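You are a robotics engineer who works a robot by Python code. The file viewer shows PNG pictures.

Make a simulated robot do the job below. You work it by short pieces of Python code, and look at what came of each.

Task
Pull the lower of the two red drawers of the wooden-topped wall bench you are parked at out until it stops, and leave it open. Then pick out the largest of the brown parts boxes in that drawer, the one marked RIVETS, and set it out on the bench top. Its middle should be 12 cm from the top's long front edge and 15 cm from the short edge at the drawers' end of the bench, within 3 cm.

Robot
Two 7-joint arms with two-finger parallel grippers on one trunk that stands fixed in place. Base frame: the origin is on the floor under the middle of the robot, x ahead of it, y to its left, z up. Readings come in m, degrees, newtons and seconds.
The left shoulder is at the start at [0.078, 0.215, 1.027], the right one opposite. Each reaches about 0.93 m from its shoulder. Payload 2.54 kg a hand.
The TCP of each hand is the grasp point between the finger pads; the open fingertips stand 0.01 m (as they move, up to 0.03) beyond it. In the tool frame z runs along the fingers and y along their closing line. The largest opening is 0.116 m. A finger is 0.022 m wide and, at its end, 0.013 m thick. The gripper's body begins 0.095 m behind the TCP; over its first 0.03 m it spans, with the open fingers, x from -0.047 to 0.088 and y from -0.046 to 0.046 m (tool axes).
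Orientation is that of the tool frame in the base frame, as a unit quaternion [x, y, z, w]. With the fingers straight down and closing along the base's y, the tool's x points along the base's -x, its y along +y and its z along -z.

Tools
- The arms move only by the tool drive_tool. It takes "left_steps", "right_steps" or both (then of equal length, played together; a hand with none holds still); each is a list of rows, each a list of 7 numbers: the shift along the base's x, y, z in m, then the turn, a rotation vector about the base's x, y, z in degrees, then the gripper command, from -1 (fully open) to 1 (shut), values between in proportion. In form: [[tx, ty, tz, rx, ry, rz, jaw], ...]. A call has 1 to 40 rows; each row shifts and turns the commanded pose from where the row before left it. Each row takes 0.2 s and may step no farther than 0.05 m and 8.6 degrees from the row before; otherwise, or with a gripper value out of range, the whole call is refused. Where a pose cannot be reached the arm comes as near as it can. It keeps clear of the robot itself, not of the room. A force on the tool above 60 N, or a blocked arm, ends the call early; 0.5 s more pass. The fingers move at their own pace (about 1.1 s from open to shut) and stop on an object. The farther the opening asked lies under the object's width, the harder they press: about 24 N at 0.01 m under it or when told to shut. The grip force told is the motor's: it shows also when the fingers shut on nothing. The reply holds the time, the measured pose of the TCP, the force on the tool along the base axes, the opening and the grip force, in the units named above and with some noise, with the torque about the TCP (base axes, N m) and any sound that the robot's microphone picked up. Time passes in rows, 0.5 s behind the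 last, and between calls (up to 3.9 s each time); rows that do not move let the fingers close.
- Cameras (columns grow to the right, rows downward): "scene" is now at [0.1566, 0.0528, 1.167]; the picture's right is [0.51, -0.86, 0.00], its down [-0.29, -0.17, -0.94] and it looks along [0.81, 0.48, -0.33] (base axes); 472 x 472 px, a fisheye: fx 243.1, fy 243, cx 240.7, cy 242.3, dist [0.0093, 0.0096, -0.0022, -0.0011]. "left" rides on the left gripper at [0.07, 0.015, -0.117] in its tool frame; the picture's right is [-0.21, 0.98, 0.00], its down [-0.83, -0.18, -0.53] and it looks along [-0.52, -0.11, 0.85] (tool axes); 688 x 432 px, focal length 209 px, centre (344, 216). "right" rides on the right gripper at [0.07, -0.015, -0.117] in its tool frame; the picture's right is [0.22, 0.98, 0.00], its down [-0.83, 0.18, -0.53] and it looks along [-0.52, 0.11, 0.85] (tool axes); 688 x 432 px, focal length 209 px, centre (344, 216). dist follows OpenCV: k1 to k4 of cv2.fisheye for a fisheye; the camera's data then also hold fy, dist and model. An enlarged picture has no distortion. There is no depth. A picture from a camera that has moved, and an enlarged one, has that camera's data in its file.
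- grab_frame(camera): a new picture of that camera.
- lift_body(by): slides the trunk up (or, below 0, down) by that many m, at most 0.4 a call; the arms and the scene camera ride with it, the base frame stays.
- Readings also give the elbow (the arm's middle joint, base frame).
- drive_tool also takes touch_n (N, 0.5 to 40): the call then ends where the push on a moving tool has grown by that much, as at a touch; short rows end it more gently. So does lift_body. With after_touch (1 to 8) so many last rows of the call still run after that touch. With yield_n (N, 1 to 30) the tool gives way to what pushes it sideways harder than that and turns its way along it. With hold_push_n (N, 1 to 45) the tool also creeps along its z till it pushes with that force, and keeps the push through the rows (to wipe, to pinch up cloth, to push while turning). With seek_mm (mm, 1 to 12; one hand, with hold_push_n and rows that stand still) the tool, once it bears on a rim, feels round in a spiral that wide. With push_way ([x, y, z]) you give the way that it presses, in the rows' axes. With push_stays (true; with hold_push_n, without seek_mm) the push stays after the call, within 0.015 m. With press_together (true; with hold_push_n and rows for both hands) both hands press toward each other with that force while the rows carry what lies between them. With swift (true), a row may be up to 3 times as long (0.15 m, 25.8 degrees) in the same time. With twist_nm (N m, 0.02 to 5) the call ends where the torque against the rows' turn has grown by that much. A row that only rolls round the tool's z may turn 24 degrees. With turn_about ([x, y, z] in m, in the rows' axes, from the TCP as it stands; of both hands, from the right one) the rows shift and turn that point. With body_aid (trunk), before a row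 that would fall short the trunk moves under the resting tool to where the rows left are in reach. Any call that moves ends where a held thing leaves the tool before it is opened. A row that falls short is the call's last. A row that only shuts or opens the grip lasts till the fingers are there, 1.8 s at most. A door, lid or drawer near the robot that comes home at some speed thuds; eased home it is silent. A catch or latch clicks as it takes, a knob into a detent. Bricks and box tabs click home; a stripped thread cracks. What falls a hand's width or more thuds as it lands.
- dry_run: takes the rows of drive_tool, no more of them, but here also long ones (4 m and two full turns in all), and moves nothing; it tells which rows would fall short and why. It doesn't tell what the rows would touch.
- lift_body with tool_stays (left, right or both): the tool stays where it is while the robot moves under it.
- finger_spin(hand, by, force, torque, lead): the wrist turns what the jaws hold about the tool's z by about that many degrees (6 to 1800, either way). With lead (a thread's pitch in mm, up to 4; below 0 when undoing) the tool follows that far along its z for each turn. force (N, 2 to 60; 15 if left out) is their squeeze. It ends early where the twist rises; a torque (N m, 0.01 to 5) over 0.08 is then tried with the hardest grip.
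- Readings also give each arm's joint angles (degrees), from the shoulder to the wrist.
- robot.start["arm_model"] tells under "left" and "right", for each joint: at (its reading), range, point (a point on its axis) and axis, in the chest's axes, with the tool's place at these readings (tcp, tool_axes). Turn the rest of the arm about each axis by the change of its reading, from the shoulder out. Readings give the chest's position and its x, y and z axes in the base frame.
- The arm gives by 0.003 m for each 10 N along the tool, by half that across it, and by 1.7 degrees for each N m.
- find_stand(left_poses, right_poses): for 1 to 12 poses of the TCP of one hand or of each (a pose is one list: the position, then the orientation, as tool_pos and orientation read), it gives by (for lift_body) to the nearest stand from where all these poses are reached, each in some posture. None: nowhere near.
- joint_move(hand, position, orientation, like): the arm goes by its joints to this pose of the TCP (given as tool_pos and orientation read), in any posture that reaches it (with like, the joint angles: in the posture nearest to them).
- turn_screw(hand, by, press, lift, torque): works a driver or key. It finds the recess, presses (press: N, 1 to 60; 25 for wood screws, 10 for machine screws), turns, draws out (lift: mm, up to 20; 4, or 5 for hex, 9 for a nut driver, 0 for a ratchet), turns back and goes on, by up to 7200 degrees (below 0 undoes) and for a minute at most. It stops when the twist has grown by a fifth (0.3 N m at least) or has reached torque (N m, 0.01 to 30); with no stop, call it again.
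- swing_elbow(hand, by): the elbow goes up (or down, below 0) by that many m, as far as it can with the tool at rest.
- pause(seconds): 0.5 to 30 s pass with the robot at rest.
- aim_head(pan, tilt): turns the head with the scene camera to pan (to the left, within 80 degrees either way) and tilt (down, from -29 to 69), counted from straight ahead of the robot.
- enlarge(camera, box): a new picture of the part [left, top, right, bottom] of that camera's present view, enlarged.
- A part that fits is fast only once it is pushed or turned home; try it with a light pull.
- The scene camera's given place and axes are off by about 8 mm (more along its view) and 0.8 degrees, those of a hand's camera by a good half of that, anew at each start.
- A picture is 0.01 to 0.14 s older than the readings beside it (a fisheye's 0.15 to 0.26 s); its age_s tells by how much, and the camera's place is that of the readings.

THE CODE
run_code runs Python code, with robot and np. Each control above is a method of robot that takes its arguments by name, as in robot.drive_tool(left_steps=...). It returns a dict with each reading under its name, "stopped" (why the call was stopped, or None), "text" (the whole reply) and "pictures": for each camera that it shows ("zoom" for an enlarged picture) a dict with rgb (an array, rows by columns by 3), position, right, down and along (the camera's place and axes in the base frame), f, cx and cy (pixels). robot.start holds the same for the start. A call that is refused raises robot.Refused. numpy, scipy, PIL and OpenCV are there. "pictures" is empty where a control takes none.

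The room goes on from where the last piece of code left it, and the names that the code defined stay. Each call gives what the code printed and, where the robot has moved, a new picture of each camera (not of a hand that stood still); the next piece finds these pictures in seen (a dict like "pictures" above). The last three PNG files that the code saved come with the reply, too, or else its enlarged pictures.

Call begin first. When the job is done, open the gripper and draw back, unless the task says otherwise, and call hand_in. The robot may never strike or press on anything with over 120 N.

Request:
begin()

```text
The code runs in /workdir/runs/start0.
t: 0.0
left_tool_pos: [0.377, 0.4155, 1.2837]
left_orientation: [-0.001, 1.0, 0.001, 0.0]
left_contact_force: [-0.3, 0.1, -0.1]
left_moment: [-0.01, -0.01, -0.03]
left_opening: 0.116
left_grip_force: 0.0
left_joint angles: [162.8, -8.5, 116.5, 62.9, 21.2, 115.2, 127.3]
left_elbow: [0.1896, 0.1813, 1.3579]
right_tool_pos: [0.333, 0.0176, 1.2898]
right_orientation: [0.0, 1.0, 0.002, 0.0]
right_contact_force: [0.5, -0.4, -0.5]
right_moment: [0.03, 0.0, 0.0]
right_opening: 0.1163
right_grip_force: 0.2
right_joint angles: [164.6, 7.1, -111.0, 64.4, -18.6, 115.2, -119.9]
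right_elbow: [0.1776, -0.2398, 1.3609]
trunk travel left (down, up): [-0.263, 0.026]
chest position: [0.0473, 0.0003, 1.0265]
chest axes: [[1.0, 0.0002, 0.0], [-0.0002, 1.0, 0.0], [0.0, 0.0, 1.0]]
head pan, tilt: [30.8, 19.4]
at 0 s; pictures: scene, right, left
```

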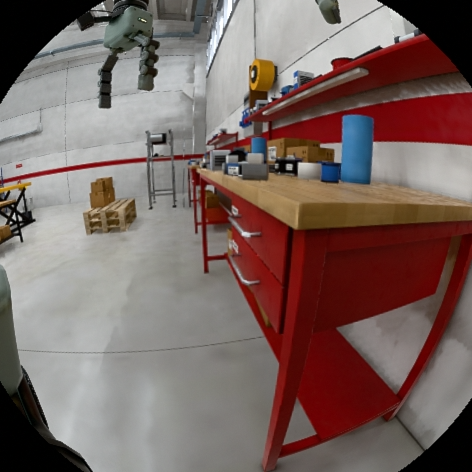

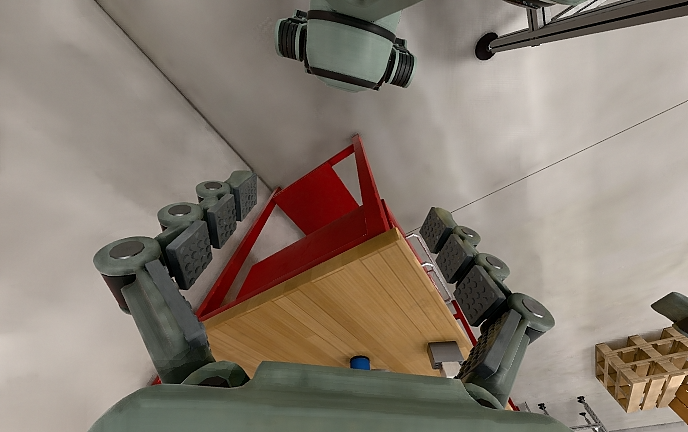

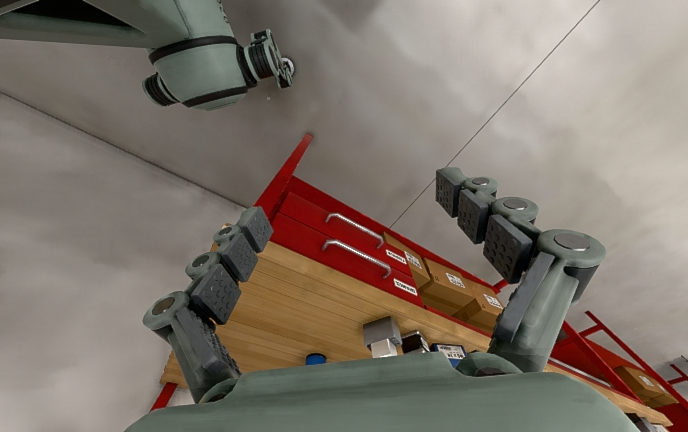

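```python
import json
print(robot.start.keys())
for k,v in robot.start['pictures'].items():
    print(k,{a:(b if a!='rgb' else b.shape) for a,b in v.items()})
print(robot.start['arm_model'])
r=robot.enlarge(camera='scene',box=[180,120,380,320])
print({a:(b if a!='rgb' else b.shape) for a,b in r['pictures']['zoom'].items()})
r2=robot.enlarge(camera='left',box=[240,150,500,380])
```

```text
dict_keys(['stopped', 'text', 't', 'left_tool_pos', 'left_orientation', 'left_contact_force', 'left_moment', 'left_opening', 'left_grip_force', 'left_joint angles', 'left_elbow', 'right_tool_pos', 'right_orientation', 'right_contact_force', 'right_moment', 'right_opening', 'right_grip_force', 'right_joint angles', 'right_elbow', 'trunk travel left (down, up)', 'chest position', 'chest axes', 'head pan, tilt', 'pictures', 'arm_model'])
scene {'position': array([0.1566, 0.0528, 1.167 ]), 'right': array([ 0.5118, -0.8591,  0.    ]), 'down': array([-0.2854, -0.17  , -0.9432]), 'along': array([ 0.8103,  0.4827, -0.3322]), 'f': 243.1, 'cx': 240.7, 'cy': 242.3, 'fy': 243.0, 'dist': array([ 0.0093,  0.0096, -0.0022, -0.0011]), 'model': 'fisheye', 'age_s': 0.211, 'rgb': (472, 472, 3)}
right {'position': array([2.6370e-01, 1.1000e-03, 1.4066e+00]), 'right': array([-0.2143,  0.9768,  0.0032]), 'down': array([0.8261, 0.1795, 0.5341]), 'along': array([ 0.5211,  0.1171, -0.8454]), 'f': 209.3, 'cx': 344.0, 'cy': 216.0, 'age_s': 0.075, 'rgb': (432, 688, 3)}
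left {'position': array([0.3068, 0.4308, 1.4022]), 'right': array([ 2.146e-01,  9.767e-01, -8.000e-04]), 'down': array([ 0.8258, -0.181 ,  0.5341]), 'along': array([ 0.5216, -0.1153, -0.8454]), 'f': 209.3, 'cx': 344.0, 'cy': 216.0, 'age_s': 0.096, 'rgb': (432, 688, 3)}
{'left': {'at': [162.82, -8.55, 116.54, 62.93, 21.23, 115.16, 127.27], 'range': [[-66.0, 170.0], [-23.0, 147.0], [-147.0, 147.0], [2.0, 144.0], [-164.0, 164.0], [-115.0, 115.0], [-172.0, 172.0]], 'point': [[0.03, 0.1506, 0.0], [0.03, 0.215, 0.0], [0.0607, 0.1994, 0.0992], [0.1415, 0.1807, 0.3306], [0.2021, 0.2483, 0.3938], [0.3288, 0.4148, 0.4922], [0.3289, 0.4148, 0.4372]], 'axis': [[0.0, -1.0, 0.0], [-0.9554, 0.0, 0.2953], [-0.2921, 0.1487, -0.9448], [-0.8351, 0.4419, 0.3277], [-0.548, -0.7201, -0.4257], [-0.7957, 0.6056, 0.0], [-0.0003, -0.0004, 1.0]], 'slides': [False, False, False, False, False, False, False], 'tcp': [0.3289, 0.4149, 0.2572], 'tool_axes': [[-1.0, 0.0001, -0.0003], [0.0001, 1.0, 0.0004], [0.0003, 0.0004, -1.0]]}, 'right': {'at': [164.62, 7.09, -110.98, 64.44, -18.63, 115.16, -119.92], 'range': [[-66.0, 170.0], [-23.0, 147.0], [-147.0, 147.0], [2.0, 144.0], [-164.0, 164.0], [-115.0, 115.0], [-172.0, 172.0]], 'point': [[0.03, -0.1506, 0.0], [0.03, -0.215, 0.0], [0.0576, -0.228, 0.1005], [0.1297, -0.2397, 0.3352], [0.1804, -0.1648, 0.3988], [0.2851, 0.0162, 0.4976], [0.2851, 0.0163, 0.4426]], 'axis': [[0.0, -1.0, 0.0], [0.9642, 0.0, -0.2653], [0.2632, -0.1235, 0.9568], [-0.8885, 0.3554, 0.2903], [0.4527, 0.7826, 0.4274], [-0.866, 0.5, 0.0016], [-0.0001, 0.0029, -1.0]], 'slides': [False, False, False, False, False, False, False], 'tcp': [0.285, 0.0168, 0.2626], 'tool_axes': [[-1.0, 0.0014, 0.0001], [0.0014, 1.0, 0.0029], [-0.0001, 0.0029, -1.0]]}}
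{'position': array([0.1566, 0.0528, 1.167 ]), 'right': array([ 0.5118, -0.8591,  0.    ]), 'down': array([-0.2854, -0.17  , -0.9432]), 'along': array([ 0.8103,  0.4827, -0.3322]), 'f': 473.9, 'cx': 133.7, 'cy': 295.2, 'age_s': 0.211, 'rgb': (472, 472, 3)}
at 0 s; pictures: 002_zoom.png, 003_zoom.png
```

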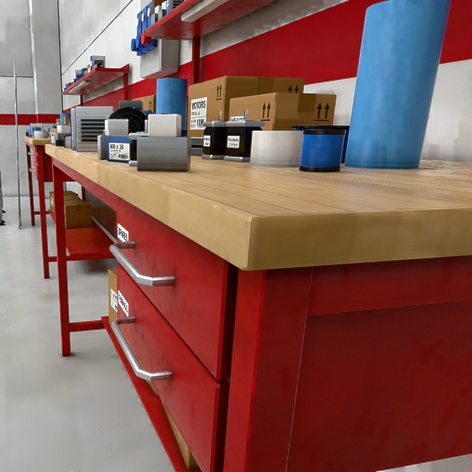

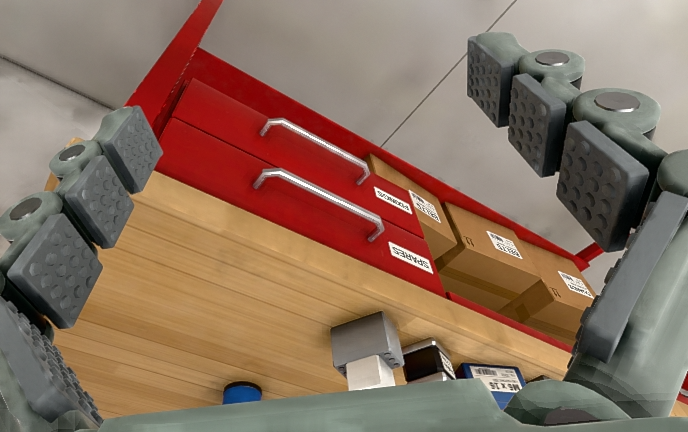

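```python
import cv2
from PIL import Image, ImageDraw
from scipy.spatial.transform import Rotation as Rot
np.set_printoptions(precision=4,suppress=True)
def ray(c,u,v):
    if c.get('model')=='fisheye':
        K=np.array([[c['f'],0,c['cx']],[0,c['fy'],c['cy']],[0,0,1.]])
        xd=(u-c['cx'])/c['f']; yd=(v-c['cy'])/c['fy']; td=np.hypot(xd,yd); th=td
        k=c['dist']
        for i in range(20):
            th=td/(1+k[0]*th**2+k[1]*th**4+k[2]*th**6+k[3]*th**8)
        d=np.array([np.sin(th)*xd/max(td,1e-9),np.sin(th)*yd/max(td,1e-9),np.cos(th)])
    else:
        d=np.array([(u-c['cx'])/c['f'],(v-c['cy'])/c['f'],1.])
    w=d[0]*np.array(c['right'])+d[1]*np.array(c['down'])+d[2]*np.array(c['along'])
    return np.array(c['position']),w/np.linalg.norm(w)
def proj(c,p):
    q=np.array(p)-np.array(c['position'])
    x,y,z=q@c['right'],q@c['down'],q@c['along']
    if c.get('model')=='fisheye':
        r=np.hypot(x,y); th=np.arctan2(r,z);k=c['dist']
        td=th*(1+k[0]*th**2+k[1]*th**4+k[2]*th**6+k[3]*th**8)
        return np.array([c['cx']+c['f']*td*x/r,c['cy']+c['fy']*td*y/r])
    return np.array([c['cx']+c['f']*x/z,c['cy']+c['f']*y/z])
def tri(*obs):
    A=np.zeros((3,3));b=np.zeros(3);R=[]
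    for c,u,v in obs:
        o,d=ray(c,u,v);M=np.eye(3)-np.outer(d,d);A+=M;b+=M@o;R.append((o,M))
    p=np.linalg.solve(A,b)
    return p,[round(float(np.linalg.norm(M@(p-o))),4) for o,M in R]
def onz(c,u,v,z):
    o,d=ray(c,u,v);return o+d*(z-o[2])/d[2]
def onplane(c,u,v,p,n):
    o,d=ray(c,u,v);return o+d*((np.array(p)-o)@n)/(d@n)
def show(c,name,box=None,s=2,pts=(),grid=20):
    im=Image.fromarray(np.asarray(c['rgb']).astype(np.uint8))
    if box is None: box=[0,0,im.width,im.height]
    im=im.crop(box).resize((int((box[2]-box[0])*s),int((box[3]-box[1])*s)),Image.BICUBIC)
    d=ImageDraw.Draw(im)
    if grid:
        for x in range((box[0]//grid+1)*grid,box[2],grid):
            X=(x+.5-box[0])*s; d.line([X,0,X,6],fill='yellow'); d.text((X-8,7),str(x),fill='yellow')
        for y in range((box[1]//grid+1)*grid,box[3],grid):
            Y=(y+.5-box[1])*s; d.line([0,Y,6,Y],fill='yellow'); d.text((8,Y-5),str(y),fill='yellow')
    for p in pts:
        u,v=proj(c,p);X=(u+.5-box[0])*s;Y=(v+.5-box[1])*s
        d.ellipse([X-3,Y-3,X+3,Y+3],outline='lime')
    im.save(name)
S0=robot.start['pictures']
ZS=r['pictures']['zoom'];ZL=r2['pictures']['zoom']
print({a:b for a,b in ZL.items() if a!='rgb'})
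print('corner top',tri((ZS,250,217),(S0['right'],396,228),(ZL,75,138)))
print('upper handle near foot',tri((ZS,172,280),(ZL,257,186)))
print('upper handle far foot',tri((ZS,133,244),(ZL,371,240)))
print('lower handle near foot',tri((ZS,170,375),(ZL,263,134)))
print('lower handle far foot',tri((ZS,133,319),(ZL,359,183)))
print('lower handle near bend',tri((ZS,146,377),(ZL,280,121)))
print('lower handle far bend',tri((ZS,113,324),(ZL,364,166)))
print('upper near bend',tri((ZS,143,281),(ZL,276,172)))
print('upper far bend',tri((ZS,113,248),(ZL,378,220)))
```

```text
{'position': array([0.3068, 0.4308, 1.4022]), 'right': array([ 0.2146,  0.9767, -0.0008]), 'down': array([ 0.8258, -0.181 ,  0.5341]), 'along': array([ 0.5216, -0.1153, -0.8454]), 'f': 393.0, 'cx': 295.2, 'cy': 124.0, 'age_s': 0.096}
corner top (array([0.4738, 0.1564, 1.091 ]), [0.0195, 0.0126, 0.0174])
upper handle near foot (array([0.6533, 0.298 , 0.9895]), [0.0042, 0.0042])
upper handle far foot (array([0.7978, 0.4401, 0.9881]), [0.0043, 0.0043])
lower handle near foot (array([0.6537, 0.2972, 0.8588]), [0.0041, 0.0041])
lower handle far foot (array([0.7957, 0.4395, 0.8581]), [0.0048, 0.0048])
lower handle near bend (array([0.6411, 0.3283, 0.8518]), [0.0061, 0.0061])
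lower handle far bend (array([0.7557, 0.4534, 0.8607]), [0.0041, 0.0041])
upper near bend (array([0.6363, 0.3293, 0.9878]), [0.0043, 0.0043])
upper far bend (array([0.7592, 0.4546, 0.9872]), [0.0054, 0.0054])
at 0 s; pictures: none, as the robot has not moved
```

```python
def state():
    return robot.pause(seconds=0.5)
def Rq(q): return Rot.from_quat(q)
def frame(z,y):
    z=np.array(z,float);z/=np.linalg.norm(z);y=np.array(y,float);y=y-z*(y@z);y/=np.linalg.norm(y)
    return Rot.from_matrix(np.column_stack([np.cross(y,z),y,z]))
def rows_to(p0,R0,p1,R1,jaw,step=0.03,ang=6,nmin=1):
    dp=np.array(p1)-np.array(p0); rv=(R1*R0.inv()).as_rotvec(degrees=True)
    n=int(max(nmin,np.ceil(np.linalg.norm(dp)/step),np.ceil(np.linalg.norm(rv)/ang)))
    return [[*map(float,dp/n),*map(float,rv/n),float(jaw)] for i in range(n)]
def brief(r,h):
    print(h,'stopped:',r['stopped'],'| pos',r[h+'_tool_pos'],'q',r[h+'_orientation'],'F',r[h+'_contact_force'],'M',r[h+'_moment'],'open',r[h+'_opening'],'grip',r[h+'_grip_force'],'J',r[h+'_joint angles'],'elbow',r[h+'_elbow'],'chest z',r['chest position'][2])
a=robot.aim_head(pan=60,tilt=30); print(a['text'])
g=robot.grab_frame(camera='scene'); show(g['pictures']['scene'],'a.png',s=1.6)
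a=robot.aim_head(pan=0,tilt=15)
g=robot.grab_frame(camera='scene'); show(g['pictures']['scene'],'b.png',s=1.6); SB=g['pictures']['scene']
U=np.array([1,1,0])/2**.5; N=np.array([-1,1,0])/2**.5; Z=np.array([0,0,1.])
H=np.array([0.698,0.391,0.857])
for tilt in (0,20,35):
  for sg in (1,-1):
    t=np.radians(tilt); R=frame(-N*np.cos(t)-Z*np.sin(t),sg*Z)
    poses=[[*map(float,H+N*d),*map(float,R.as_quat())] for d in (0,0.1,0.2,0.3,0.4,0.48)]
    print(tilt,sg,R.as_matrix()[:,0],robot.find_stand(left_poses=poses)['text'])
```

```text
t: 1.3
left_tool_pos: [0.3771, 0.4154, 1.2837]
left_orientation: [-0.001, 1.0, 0.001, 0.0]
left_contact_force: [0.6, -0.2, -0.2]
left_moment: [0.02, -0.02, -0.01]
left_opening: 0.116
left_grip_force: 0.0
left_joint angles: [162.8, -8.5, 116.5, 62.9, 21.2, 115.2, 127.3]
left_elbow: [0.1896, 0.1813, 1.3579]
right_tool_pos: [0.333, 0.0175, 1.2898]
right_orientation: [0.0, 1.0, 0.002, 0.0]
right_contact_force: [0.2, -0.5, -0.7]
right_moment: [-0.01, -0.02, -0.01]
right_opening: 0.1163
right_grip_force: 0.0
right_joint angles: [164.6, 7.1, -111.0, 64.4, -18.6, 115.2, -119.9]
right_elbow: [0.1776, -0.2398, 1.3609]
trunk travel left (down, up): [-0.263, 0.026]
chest position: [0.0473, 0.0003, 1.0265]
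chest axes: [[1.0, 0.0, 0.0], [0.0, 1.0, 0.0], [0.0, 0.0, 1.0]]
head pan, tilt: [59.9, 30.0]
0 1 [0.7071 0.7071 0.    ] by: None
0 -1 [-0.7071 -0.7071  0.    ] by: None
20 1 [ 0.7071  0.7071 -0.    ] by: None
20 -1 [-0.7071 -0.7071  0.    ] by: None
35 1 [0.7071 0.7071 0.    ] by: None
35 -1 [-0.7071 -0.7071  0.    ] by: None
at 3 s; pictures: scene, a.png, b.png
```

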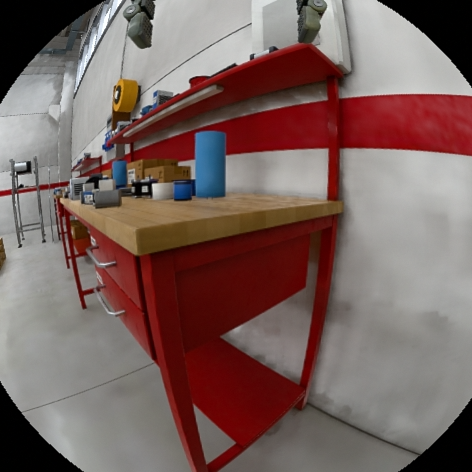

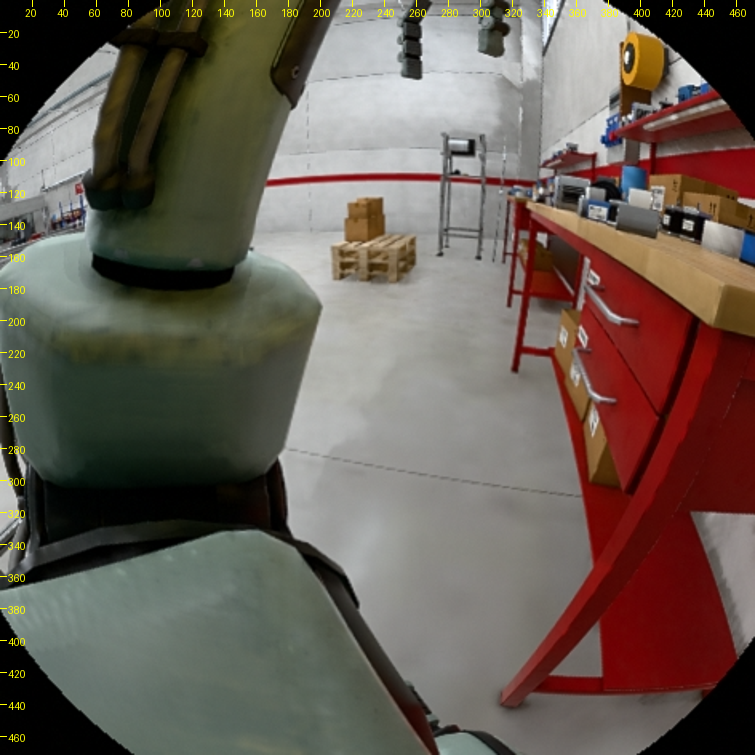

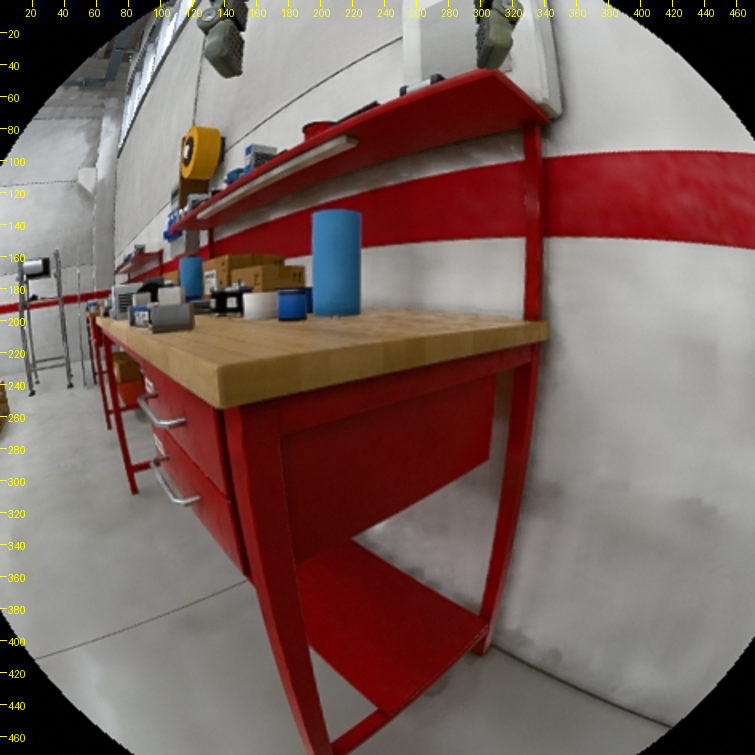

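```python
from scipy.optimize import least_squares
AM=robot.start['arm_model']
def fk(h,q,chest=(0.0473,0.0003,1.0265),full=False):
    m=AM[h]; R=np.eye(3); t=np.zeros(3); P=[]
    for i in range(7):
        p=np.array(m['point'][i]); a=np.array(m['axis'][i]); a=a/np.linalg.norm(a)
        P.append(R@p+t+chest)
        Ri=Rot.from_rotvec(a*np.radians(q[i]-m['at'][i])).as_matrix()
        t=t+R@(p-Ri@p); R=R@Ri
    T=np.array(m['tool_axes']).T
    tcp=R@np.array(m['tcp'])+t+chest
    return (tcp,R@T,P) if full else (tcp,R@T)
def ik(h,p,R,q0,cz=1.0265,w=0.0):
    m=AM[h]; lo,hi=np.array(m['range']).T; Rm=R.as_matrix(); q0=np.clip(q0,lo+.5,hi-.5)
    def f(q):
        t,M=fk(h,q,(0.0473,0.0003,cz))
        return np.r_[(t-p)*100,Rot.from_matrix(M@Rm.T).as_rotvec()*30,(q-q0)*(0.002+w)]
    s=least_squares(f,q0,bounds=(lo,hi),max_nfev=60)
    e=f(s.x); return s.x,np.linalg.norm(e[:3])/100,np.degrees(np.linalg.norm(e[3:6])/30)
import time
t0=time.time()
for tilt in (0,30,45):
 for yaw in (0,20,35):
  for sg in (1,-1):
    t=np.radians(tilt); R=Rot.from_rotvec(Z*np.radians(yaw))*frame(-N*np.cos(t)-Z*np.sin(t),sg*Z)
    out=[]
    for d in (0,0.15,0.3,0.4,0.5):
        poses=[[*map(float,H+N*d),*map(float,R.as_quat())]]
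        out.append(robot.find_stand(left_poses=poses).get('by'))
    print(tilt,yaw,sg,out)
print(time.time()-t0)
```

```text
0 0 1 [-0.1, -0.1, -0.1, -0.1, None]
0 0 -1 [-0.1, -0.1, -0.1, -0.1, None]
0 20 1 [0.0, 0.0, 0.0, -0.1, -0.1]
0 20 -1 [0.0, 0.0, 0.0, -0.1, -0.1]
0 35 1 [0.0, 0.0, 0.0, 0.0, -0.1]
0 35 -1 [0.0, 0.0, 0.0, 0.0, -0.1]
30 0 1 [0.0, 0.0, 0.0, 0.0, None]
30 0 -1 [0.0, 0.0, 0.0, 0.0, None]
30 20 1 [0.0, 0.0, 0.0, 0.0, 0.0]
30 20 -1 [0.0, 0.0, 0.0, 0.0, 0.0]
30 35 1 [0.0, 0.0, 0.0, 0.0, 0.0]
30 35 -1 [0.0, 0.0, 0.0, 0.0, 0.0]
45 0 1 [0.0, 0.0, 0.0, 0.0, None]
45 0 -1 [0.0, 0.0, 0.0, 0.0, None]
45 20 1 [0.0, 0.0, 0.0, 0.0, 0.0]
45 20 -1 [0.0, 0.0, 0.0, 0.0, 0.0]
45 35 1 [0.0, 0.0, 0.0, 0.0, 0.0]
45 35 -1 [0.0, 0.0, 0.0, 0.0, 0.0]
22.096261262893677
at 3 s; pictures: scene
```

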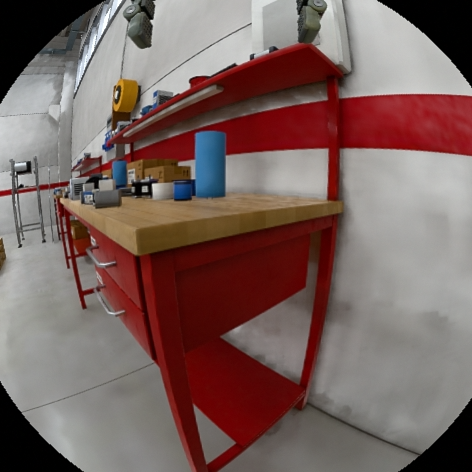

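```python
rng=np.random.default_rng(0)
def sols(h,p,R,n=14,cz=1.0265):
    lo,hi=np.array(AM[h]['range']).T; out=[]
    for i in range(n):
        q,e,a=ik(h,p,R,rng.uniform(lo,hi),cz)
        if e<0.002 and a<1:
            out.append((q,fk(h,q,(0.0473,0.0003,cz),True)[2][3]))
    return out
def gripR(tilt,yaw,sg):
    t=np.radians(tilt); R=frame(-N*np.cos(t)-Z*np.sin(t),sg*Z)
    return R*Rot.from_rotvec([0,sg*yaw,0],degrees=True)
for sg in (1,-1):
    R=gripR(30,15,sg); print(sg,R.as_matrix()[:,2])
    for d in (0,0.4):
        print(' d',d)
        for q,e in sols('left',H+N*d,R,10): print('   ',q.round(0),e.round(2))
```

```text
1 [ 0.7745 -0.4085 -0.483 ]
 d 0
    [  54.   -3.   54.   89. -164.  104.   14.] [0.37 0.21 0.83]
    [  59.   -6.   61.   89.    8. -105. -172.] [0.38 0.2  0.86]
    [-66. 108.  50.  89. -38.  18.  32.] [0.19 0.54 1.06]
    [  30.   33.   13.   89. -118.   76.   48.] [0.24 0.41 0.78]
    [  29.   52.   -6.   89.   79.  -58. -125.] [0.2  0.49 0.84]
 d 0.4
    [ 62. 109. -86.  73.  -8.  61. -15.] [-0.01  0.55  1.07]
    [ 120.  113. -112.   73.  -44.   70.    6.] [-0.02  0.54  0.96]
    [  2.  51.  63.  73. -95. 103.  18.] [0.09 0.5  0.82]
    [123.  46. 113.  73.  92. 101. -57.] [0.27 0.48 1.14]
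    [  -4.   53.   62.   73.   91.  -99. -162.] [0.07 0.5  0.83]
    [  -8.   54.   61.   73.   95.  -96. -162.] [0.06 0.51 0.84]
    [ 111.  112. -108.   73.  -38.   68.    3.] [-0.02  0.55  0.98]
    [105.  41. 106.  73. 112. 115. -54.] [0.32 0.46 1.09]
-1 [ 0.7745 -0.4085 -0.483 ]
 d 0
    [  30.   34.   12.   89. -117.   75. -132.] [0.24 0.41 0.79]
    [ 34.  23.  23.  89.  52. -85.  42.] [0.27 0.36 0.77]
    [126.  12. 147.  89. 106.  63. 129.] [0.36 0.3  1.21]
    [-44. 124.  10.  89.  43.  19. 147.] [0.23 0.5  1.16]
    [  30.   33.   13.   89. -117.   76. -132.] [0.24 0.41 0.79]
    [-66. 108.  50.  89. 142. -18.  32.] [0.19 0.54 1.06]
    [ -48.  118.   21.   89. -164.  -16.  -12.] [0.22 0.52 1.13]
 d 0.4
    [ 62. 109. -86.  73.  -7.  61. 165.] [-0.01  0.55  1.07]
    [ 117.   44.  111.   73.  -82. -106.  -56.] [0.29 0.47 1.13]
    [  18.   46.   67.   73.   68. -115.   15.] [0.16 0.48 0.81]
    [  3. 116. -63.  73.  36.  67. 140.] [0.08 0.54 1.17]
    [ 162.  123. -119.   73.  104.  -89.   17.] [0.03 0.52 0.86]
    [  28.  112.  -71.   73. -164.  -62.  -29.] [0.03 0.55 1.13]
    [170.  61. 119.  73.  47.  72. 134.] [0.11 0.53 1.18]
at 3 s; pictures: none, as the robot has not moved
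```

```python
RG=gripR(30,15,1)
p=np.array([0.42,0.64,1.04])
q,e,a=ik('left',p,RG,np.array([30,70,-10,90,-70,70,20.]));print(q,e,a)
r=robot.joint_move(hand='left',position=p.tolist(),orientation=RG.as_quat().tolist(),like=q.tolist())
brief(r,'left')
robot.aim_head(pan=35,tilt=20)
```

```text
[ 15.0328  64.8836  57.4242  78.5574 -88.7033 109.3149  39.9068] 9.51042149597478e-06 0.0007714052646503478
left stopped: None | pos [0.4201, 0.6399, 1.0393] q [0.768, 0.388, 0.293, 0.417] F [-0.3, 0.8, -0.2] M [0.01, -0.04, -0.02] open 0.116 grip 0.0 J [47.7, 119.4, -54.9, 78.3, -12.4, 66.8, 6.3] elbow [-0.0307, 0.5293, 1.1398] chest z 1.0289
at 12 s; pictures: scene, left
```

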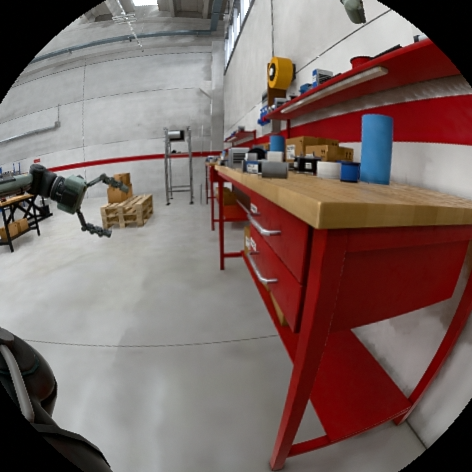

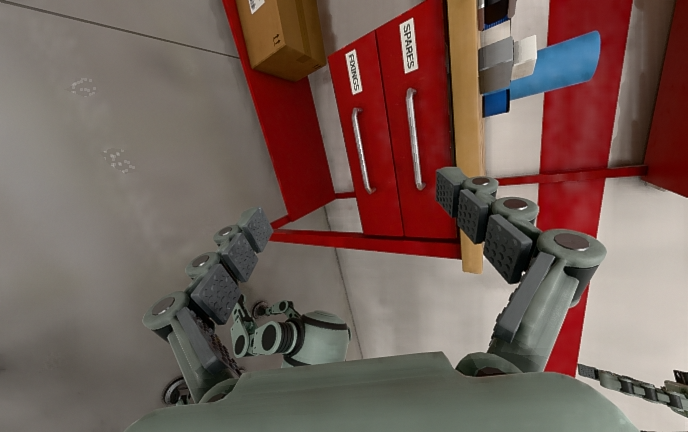

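```python
L1=seen['left']; S1=seen['scene']
Z1=robot.enlarge(camera='left',box=[310,60,500,280])['pictures']['zoom']
Z1s=robot.enlarge(camera='scene',box=[230,180,350,300])['pictures']['zoom']
show(Z1,'a.png',box=[150,0,550,432],s=2.4); show(Z1s,'b.png',s=2)
```

```text
at 12 s; pictures: a.png, b.png
```

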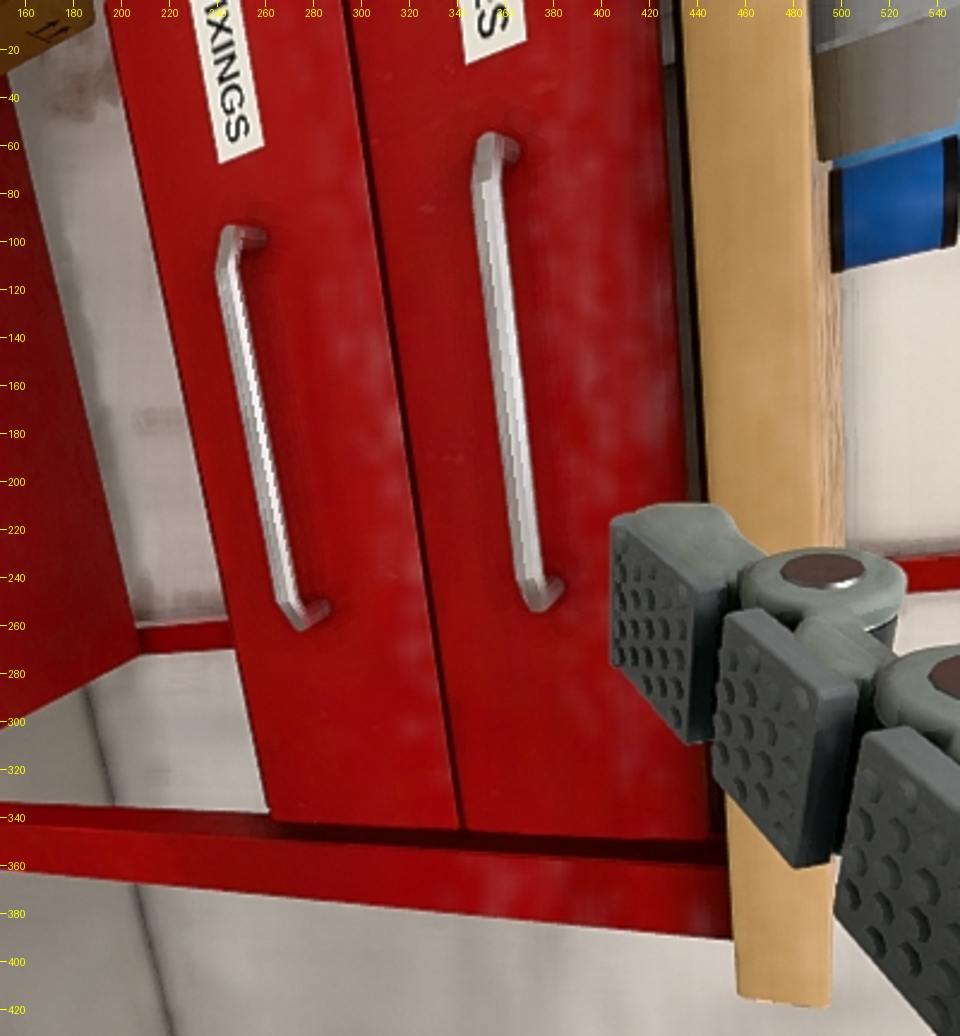

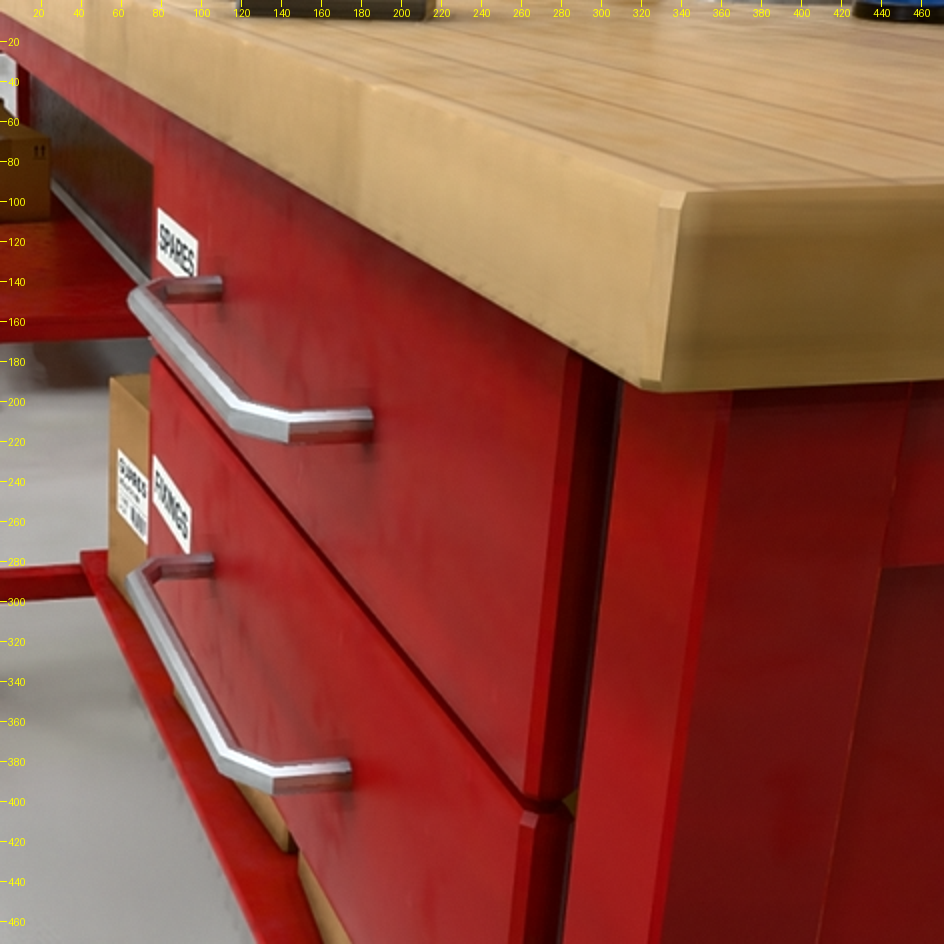

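```python
def P(name,*o):
    p,e=tri(*o);print(name,p,e,'U',round(p@U,4),'N',round(p@N,4));return p
P('low near foot',(Z1,282,253),(Z1s,173,385),(ZL,263,134))
P('low far foot',(Z1,256,98),(Z1s,105,282),(ZL,359,183))
P('low near foot LL',(Z1,282,253),(ZL,263,134))
P('low far foot LL',(Z1,256,98),(ZL,359,183))
P('up near foot LL',(Z1,379,246),(ZL,257,186))
P('up far foot LL',(Z1,360,61),(ZL,371,240))
P('low near bend',(Z1,269,246),(Z1s,113,378),(ZL,282,121))
P('low far bend',(Z1,244,111),(Z1s,67,290),(ZL,362,165))
P('low near bend LL',(Z1,269,246),(ZL,282,121))
P('low far bend LL',(Z1,244,111),(ZL,362,165))
P('corner top',(Z1,495,419),(Z1s,336,95),(S0['right'],396,228))
P('corner top LR',(Z1,495,419),(S0['right'],396,228))
P('corner bottom',(Z1,457,415),(Z1s,324,194))
P('drawer gap near',(Z1,341,344),(Z1s,262,401),(ZL,172,117))
P('drawer gap far',(L1,375,30),(ZL,424,236))
P('drawer low far bottom',(L1,327,56),(ZL,408,191))
P('drawer low near bottom',(Z1,262,340),(ZL,193,80))
```

```text
low near foot [0.6547 0.2981 0.8575] [0.0017, 0.0051, 0.0037] U 0.6738 N -0.2522
low far foot [0.7972 0.4401 0.8564] [0.0004, 0.0046, 0.0045] U 0.8749 N -0.2525
low near foot LL [0.6527 0.2997 0.8562] [0.0011, 0.0011] U 0.6735 N -0.2496
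low far foot LL [0.7922 0.4428 0.8581] [0.0014, 0.0014] U 0.8733 N -0.247
up near foot LL [0.6506 0.301  0.9882] [0.0004, 0.0004] U 0.6728 N -0.2472
up far foot LL [0.7949 0.4431 0.987 ] [0.0009, 0.0009] U 0.8754 N -0.2487
low near bend [0.6389 0.3371 0.8585] [0.0032, 0.0042, 0.006] U 0.6901 N -0.2134
low far bend [0.7574 0.4542 0.8577] [0.0027, 0.0043, 0.0051] U 0.8567 N -0.2144
low near bend LL [0.6382 0.3373 0.8561] [0.0042, 0.0042] U 0.6898 N -0.2128
low far bend LL [0.7573 0.4543 0.8548] [0.0034, 0.0034] U 0.8568 N -0.2143
corner top [0.4773 0.1503 1.1007] [0.013, 0.009, 0.0178] U 0.4438 N -0.2312
corner top LR [0.4784 0.1489 1.0946] [0.0147, 0.0147] U 0.4436 N -0.233
corner bottom [0.4886 0.1567 1.0659] [0.0021, 0.0021] U 0.4563 N -0.2347
drawer gap near [0.5571 0.1974 0.9241] [0.0031, 0.0043, 0.0041] U 0.5335 N -0.2544
drawer gap far [0.8837 0.5395 0.9228] [0.0039, 0.0039] U 1.0064 N -0.2434
drawer low far bottom [0.8934 0.54   0.7924] [0.0013, 0.0013] U 1.0136 N -0.2499
drawer low near bottom [0.5594 0.1952 0.7913] [0.0006, 0.0006] U 0.5336 N -0.2576
at 12 s; pictures: none, as the robot has not moved
```

```python
def cur(r,h='left'): return np.array(r[h+'_tool_pos']),Rq(r[h+'_orientation'])
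def W(u,n,z): return U*u+N*n+Z*z
def go(p1,R1,jaw,h='left',step=0.03,ang=6,nmin=1,hold=0,check=True,**kw):
    global last
    p0,R0=cur(last,h)
    rows=rows_to(p0,R0,p1,R1 if R1 is not None else R0,jaw,step,ang,nmin)+[[0,0,0,0,0,0,float(jaw)]]*hold
    last=robot.drive_tool(**{h+'_steps':rows},**kw); brief(last,h); return last
last=state()
H=W(0.774,-0.213,0.857)
zt=RG.as_matrix()[:,2]
p0,R0=cur(last)
print(robot.dry_run(left_steps=rows_to(p0,R0,H-zt*0.12,RG,-1))['text'])
go(H-zt*0.12,RG,-1)
ZO=robot.enlarge(camera='scene',box=[130,170,290,330])['pictures']['zoom']
pO=cur(last)[0]
last=robot.drive_tool(left_steps=[[0,0,0,0,0,0,0.8]]);brief(last,'left')
ZC=robot.enlarge(camera='scene',box=[130,170,290,330])['pictures']['zoom']
pC=cur(last)[0]
show(ZO,'a.png',s=1.6,pts=[pO+zt*k for k in (0,0.01,0.02,0.03)]+[H])
show(ZC,'b.png',s=1.6,pts=[pC+zt*k for k in (0,0.01,0.02,0.03)]+[H])
```

```text
every row is in reach
left stopped: None | pos [0.6031, 0.4481, 0.917] q [0.766, 0.393, 0.294, 0.415] F [-0.3, 0.2, -1.0] M [0.06, -0.04, 0.0] open 0.116 grip 0.1 J [15.1, 98.8, -22.4, 100.0, -41.6, 28.5, 33.6] elbow [0.0853, 0.5598, 1.0757] chest z 1.0289
left stopped: None | pos [0.6043, 0.4482, 0.9149] q [0.768, 0.391, 0.294, 0.413] F [0.8, -0.3, -0.3] M [0.0, 0.04, -0.04] open 0.0118 grip 0.3 J [14.6, 98.7, -21.7, 100.0, -42.3, 28.6, 34.1] elbow [0.086, 0.5631, 1.0771] chest z 1.0289
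at 16 s; pictures: scene, left, a.png, b.png
```

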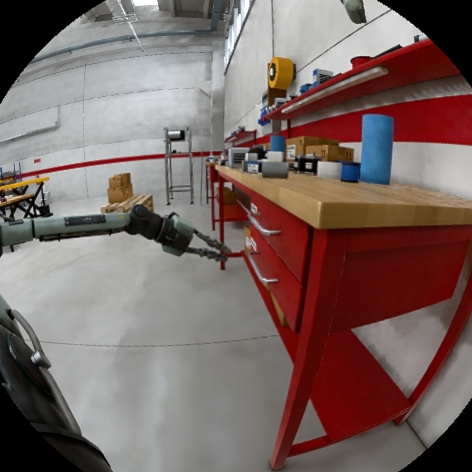

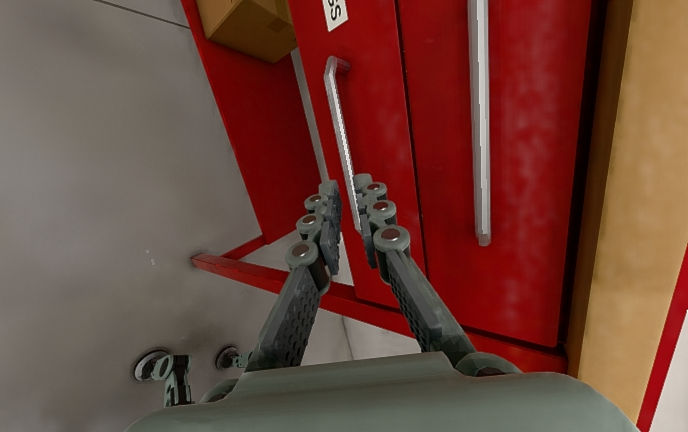

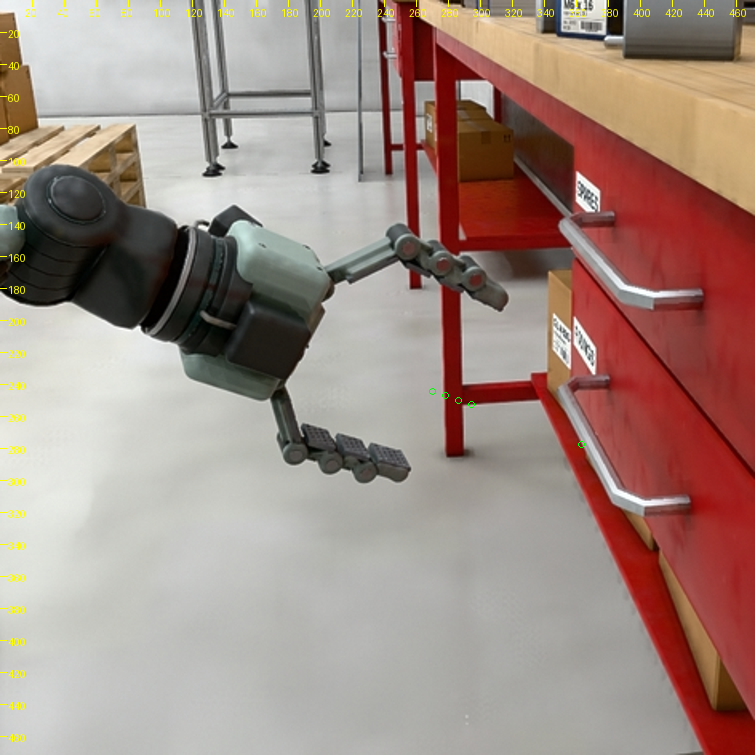

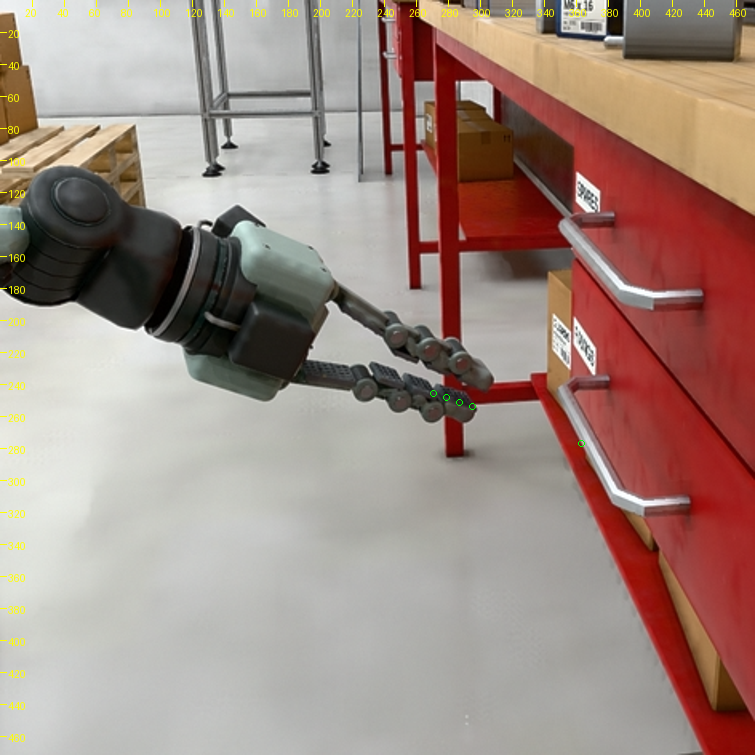

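```python
def jawfor(w): return float(np.clip(1-2*w/0.116,-1,1))
L2=seen['left']
go(H-zt*0.055,RG,jawfor(0.034),step=0.015,hold=2)
L3=robot.grab_frame(camera='left')['pictures']['left']
ZC=robot.enlarge(camera='scene',box=[200,220,300,320])['pictures']['zoom']
pC=cur(last)[0]
bar=[W(u,-0.213,0.857) for u in (0.69,0.73,0.774,0.82,0.857)]
show(L3,'a.png',box=[240,0,480,300],s=3,pts=bar+[pC+zt*k for k in (0,0.03)])
show(ZC,'b.png',s=1.6,pts=[pC+zt*k for k in (0,0.01,0.02,0.03)]+bar)
```

```text
left stopped: None | pos [0.6558, 0.4172, 0.8846] q [0.768, 0.39, 0.296, 0.413] F [0.5, 0.8, -0.2] M [0.03, -0.01, 0.0] open 0.0336 grip 0.1 J [24.4, 73.6, -15.9, 95.3, -81.1, 42.9, 55.1] elbow [0.139, 0.5475, 0.9396] chest z 1.0289
at 18 s; pictures: scene, left, a.png, b.png
```

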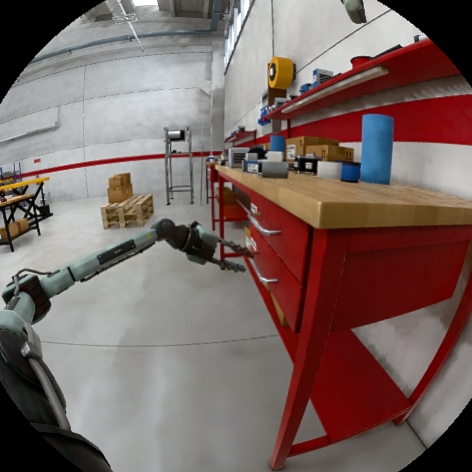

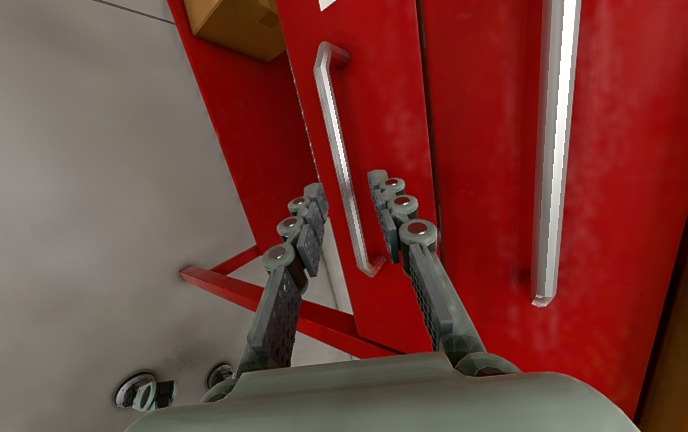

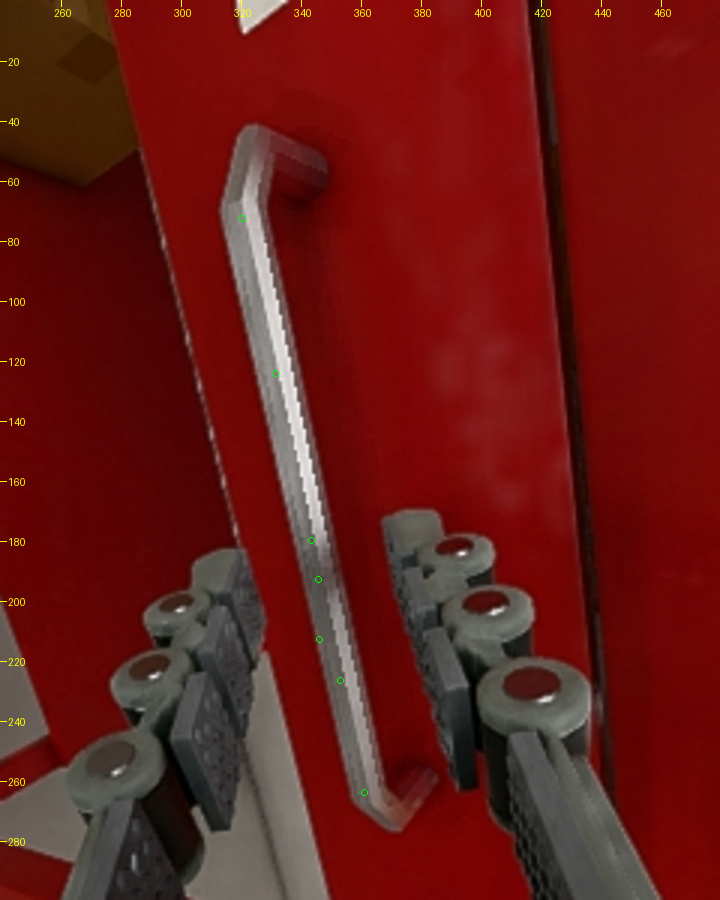

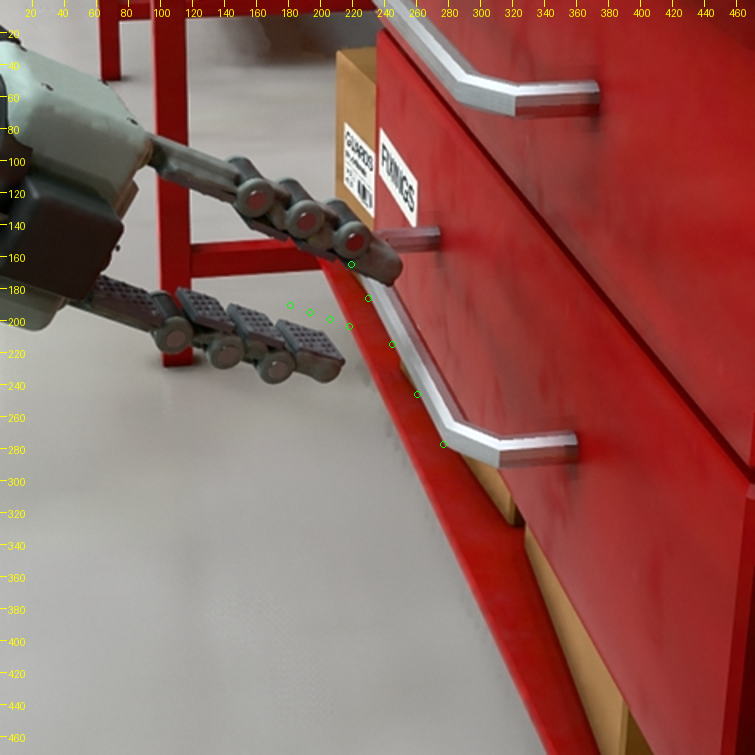

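```python
go(H-zt*0.012,RG,jawfor(0.034),step=0.008,touch_n=5)
if last['stopped'] is None:
    last=robot.drive_tool(left_steps=[[0,0,0,0,0,0,1]]*4);brief(last,'left')
ZC=robot.enlarge(camera='scene',box=[200,220,300,320])['pictures']['zoom']
```

```text
left stopped: None | pos [0.6887, 0.4005, 0.8621] q [0.77, 0.386, 0.294, 0.415] F [0.3, 0.2, 0.2] M [0.01, -0.02, -0.04] open 0.0336 grip 0.0 J [32.1, 65.6, -21.3, 90.0, -87.2, 45.5, 54.5] elbow [0.1747, 0.5315, 0.9109] chest z 1.0289
left stopped: None | pos [0.6891, 0.4023, 0.8614] q [0.771, 0.386, 0.293, 0.413] F [-0.8, 0.1, 0.2] M [-0.01, 0.09, -0.1] open 0.0117 grip 23.7 J [32.3, 65.5, -21.4, 89.8, -87.2, 45.6, 54.5] elbow [0.1738, 0.5292, 0.9091] chest z 1.0289
at 21 s; pictures: scene, left, 124_zoom.png
```

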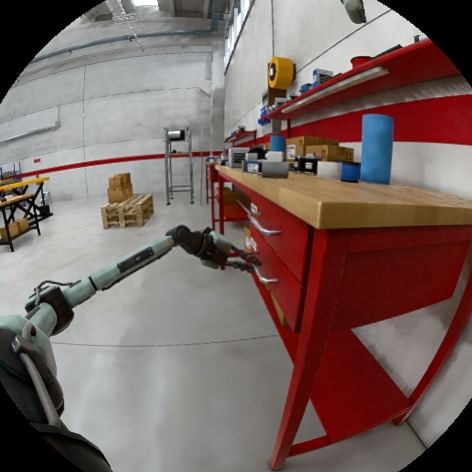

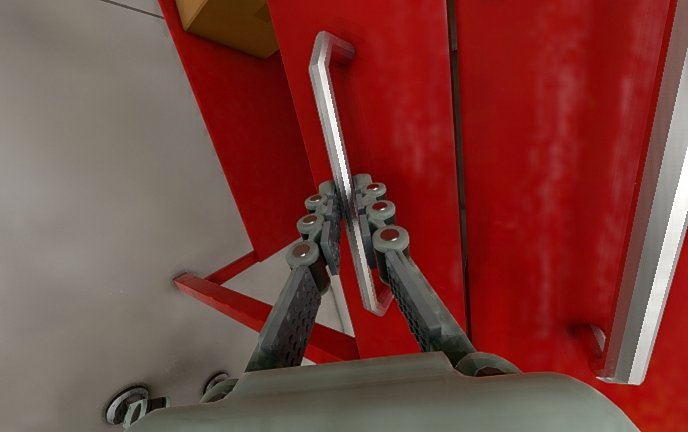

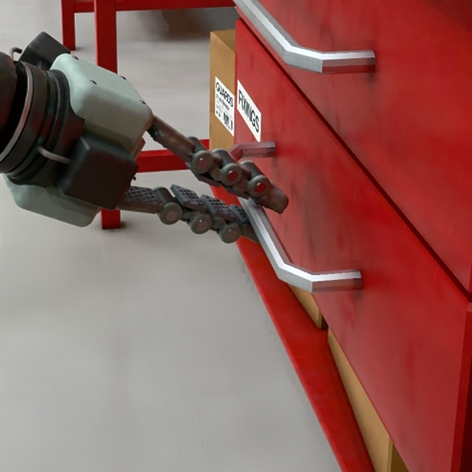

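```python
pg=cur(last)[0]
print(robot.dry_run(left_steps=[[*map(float,N*0.025),0,0,0,1]]*20)['text'])
last=robot.drive_tool(left_steps=[[*map(float,N*0.005),0,0,0,1]]*10,touch_n=22);brief(last,'left')
d=cur(last)[0]-pg;print(d@U,d@N,d[2]); print(last['text'])
```

```text
every row is in reach
left stopped: None | pos [0.6535, 0.4367, 0.8612] q [0.77, 0.387, 0.291, 0.415] F [2.7, 0.5, -0.1] M [-0.07, 0.12, -0.08] open 0.0117 grip 23.7 J [21.0, 72.9, -14.2, 91.7, -76.5, 42.7, 47.8] elbow [0.1339, 0.5491, 0.9371] chest z 1.0289
-0.0008485281374239206 0.049497474683058366 -0.000200000000000089
t: 23.7
left_tool_pos: [0.6535, 0.4367, 0.8612]
left_orientation: [0.77, 0.387, 0.291, 0.415]
left_contact_force: [2.7, 0.5, -0.1]
left_moment: [-0.07, 0.12, -0.08]
left_opening: 0.0117
left_grip_force: 23.7
left_joint angles: [21.0, 72.9, -14.2, 91.7, -76.5, 42.7, 47.8]
left_elbow: [0.1339, 0.5491, 0.9371]
right_tool_pos: [0.333, 0.0175, 1.2901]
right_orientation: [0.0, 1.0, 0.002, -0.001]
right_contact_force: [-0.2, -0.4, -0.6]
right_moment: [0.03, 0.02, -0.02]
right_opening: 0.1163
right_grip_force: 0.0
right_joint angles: [164.5, 7.2, -110.8, 64.7, -18.8, 115.0, -119.8]
right_elbow: [0.178, -0.2401, 1.3607]
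left joints allow a turn about the tool's z of: [220.0, -130.0]
trunk travel left (down, up): [-0.263, 0.026]
chest position: [0.0498, -0.001, 1.0289]
chest axes: [[1.0, 0.0, -0.0006], [0.0, 1.0, -0.0003], [0.0006, 0.0003, 1.0]]
head pan, tilt: [34.9, 20.0]
at 24 s; pictures: scene, left
```

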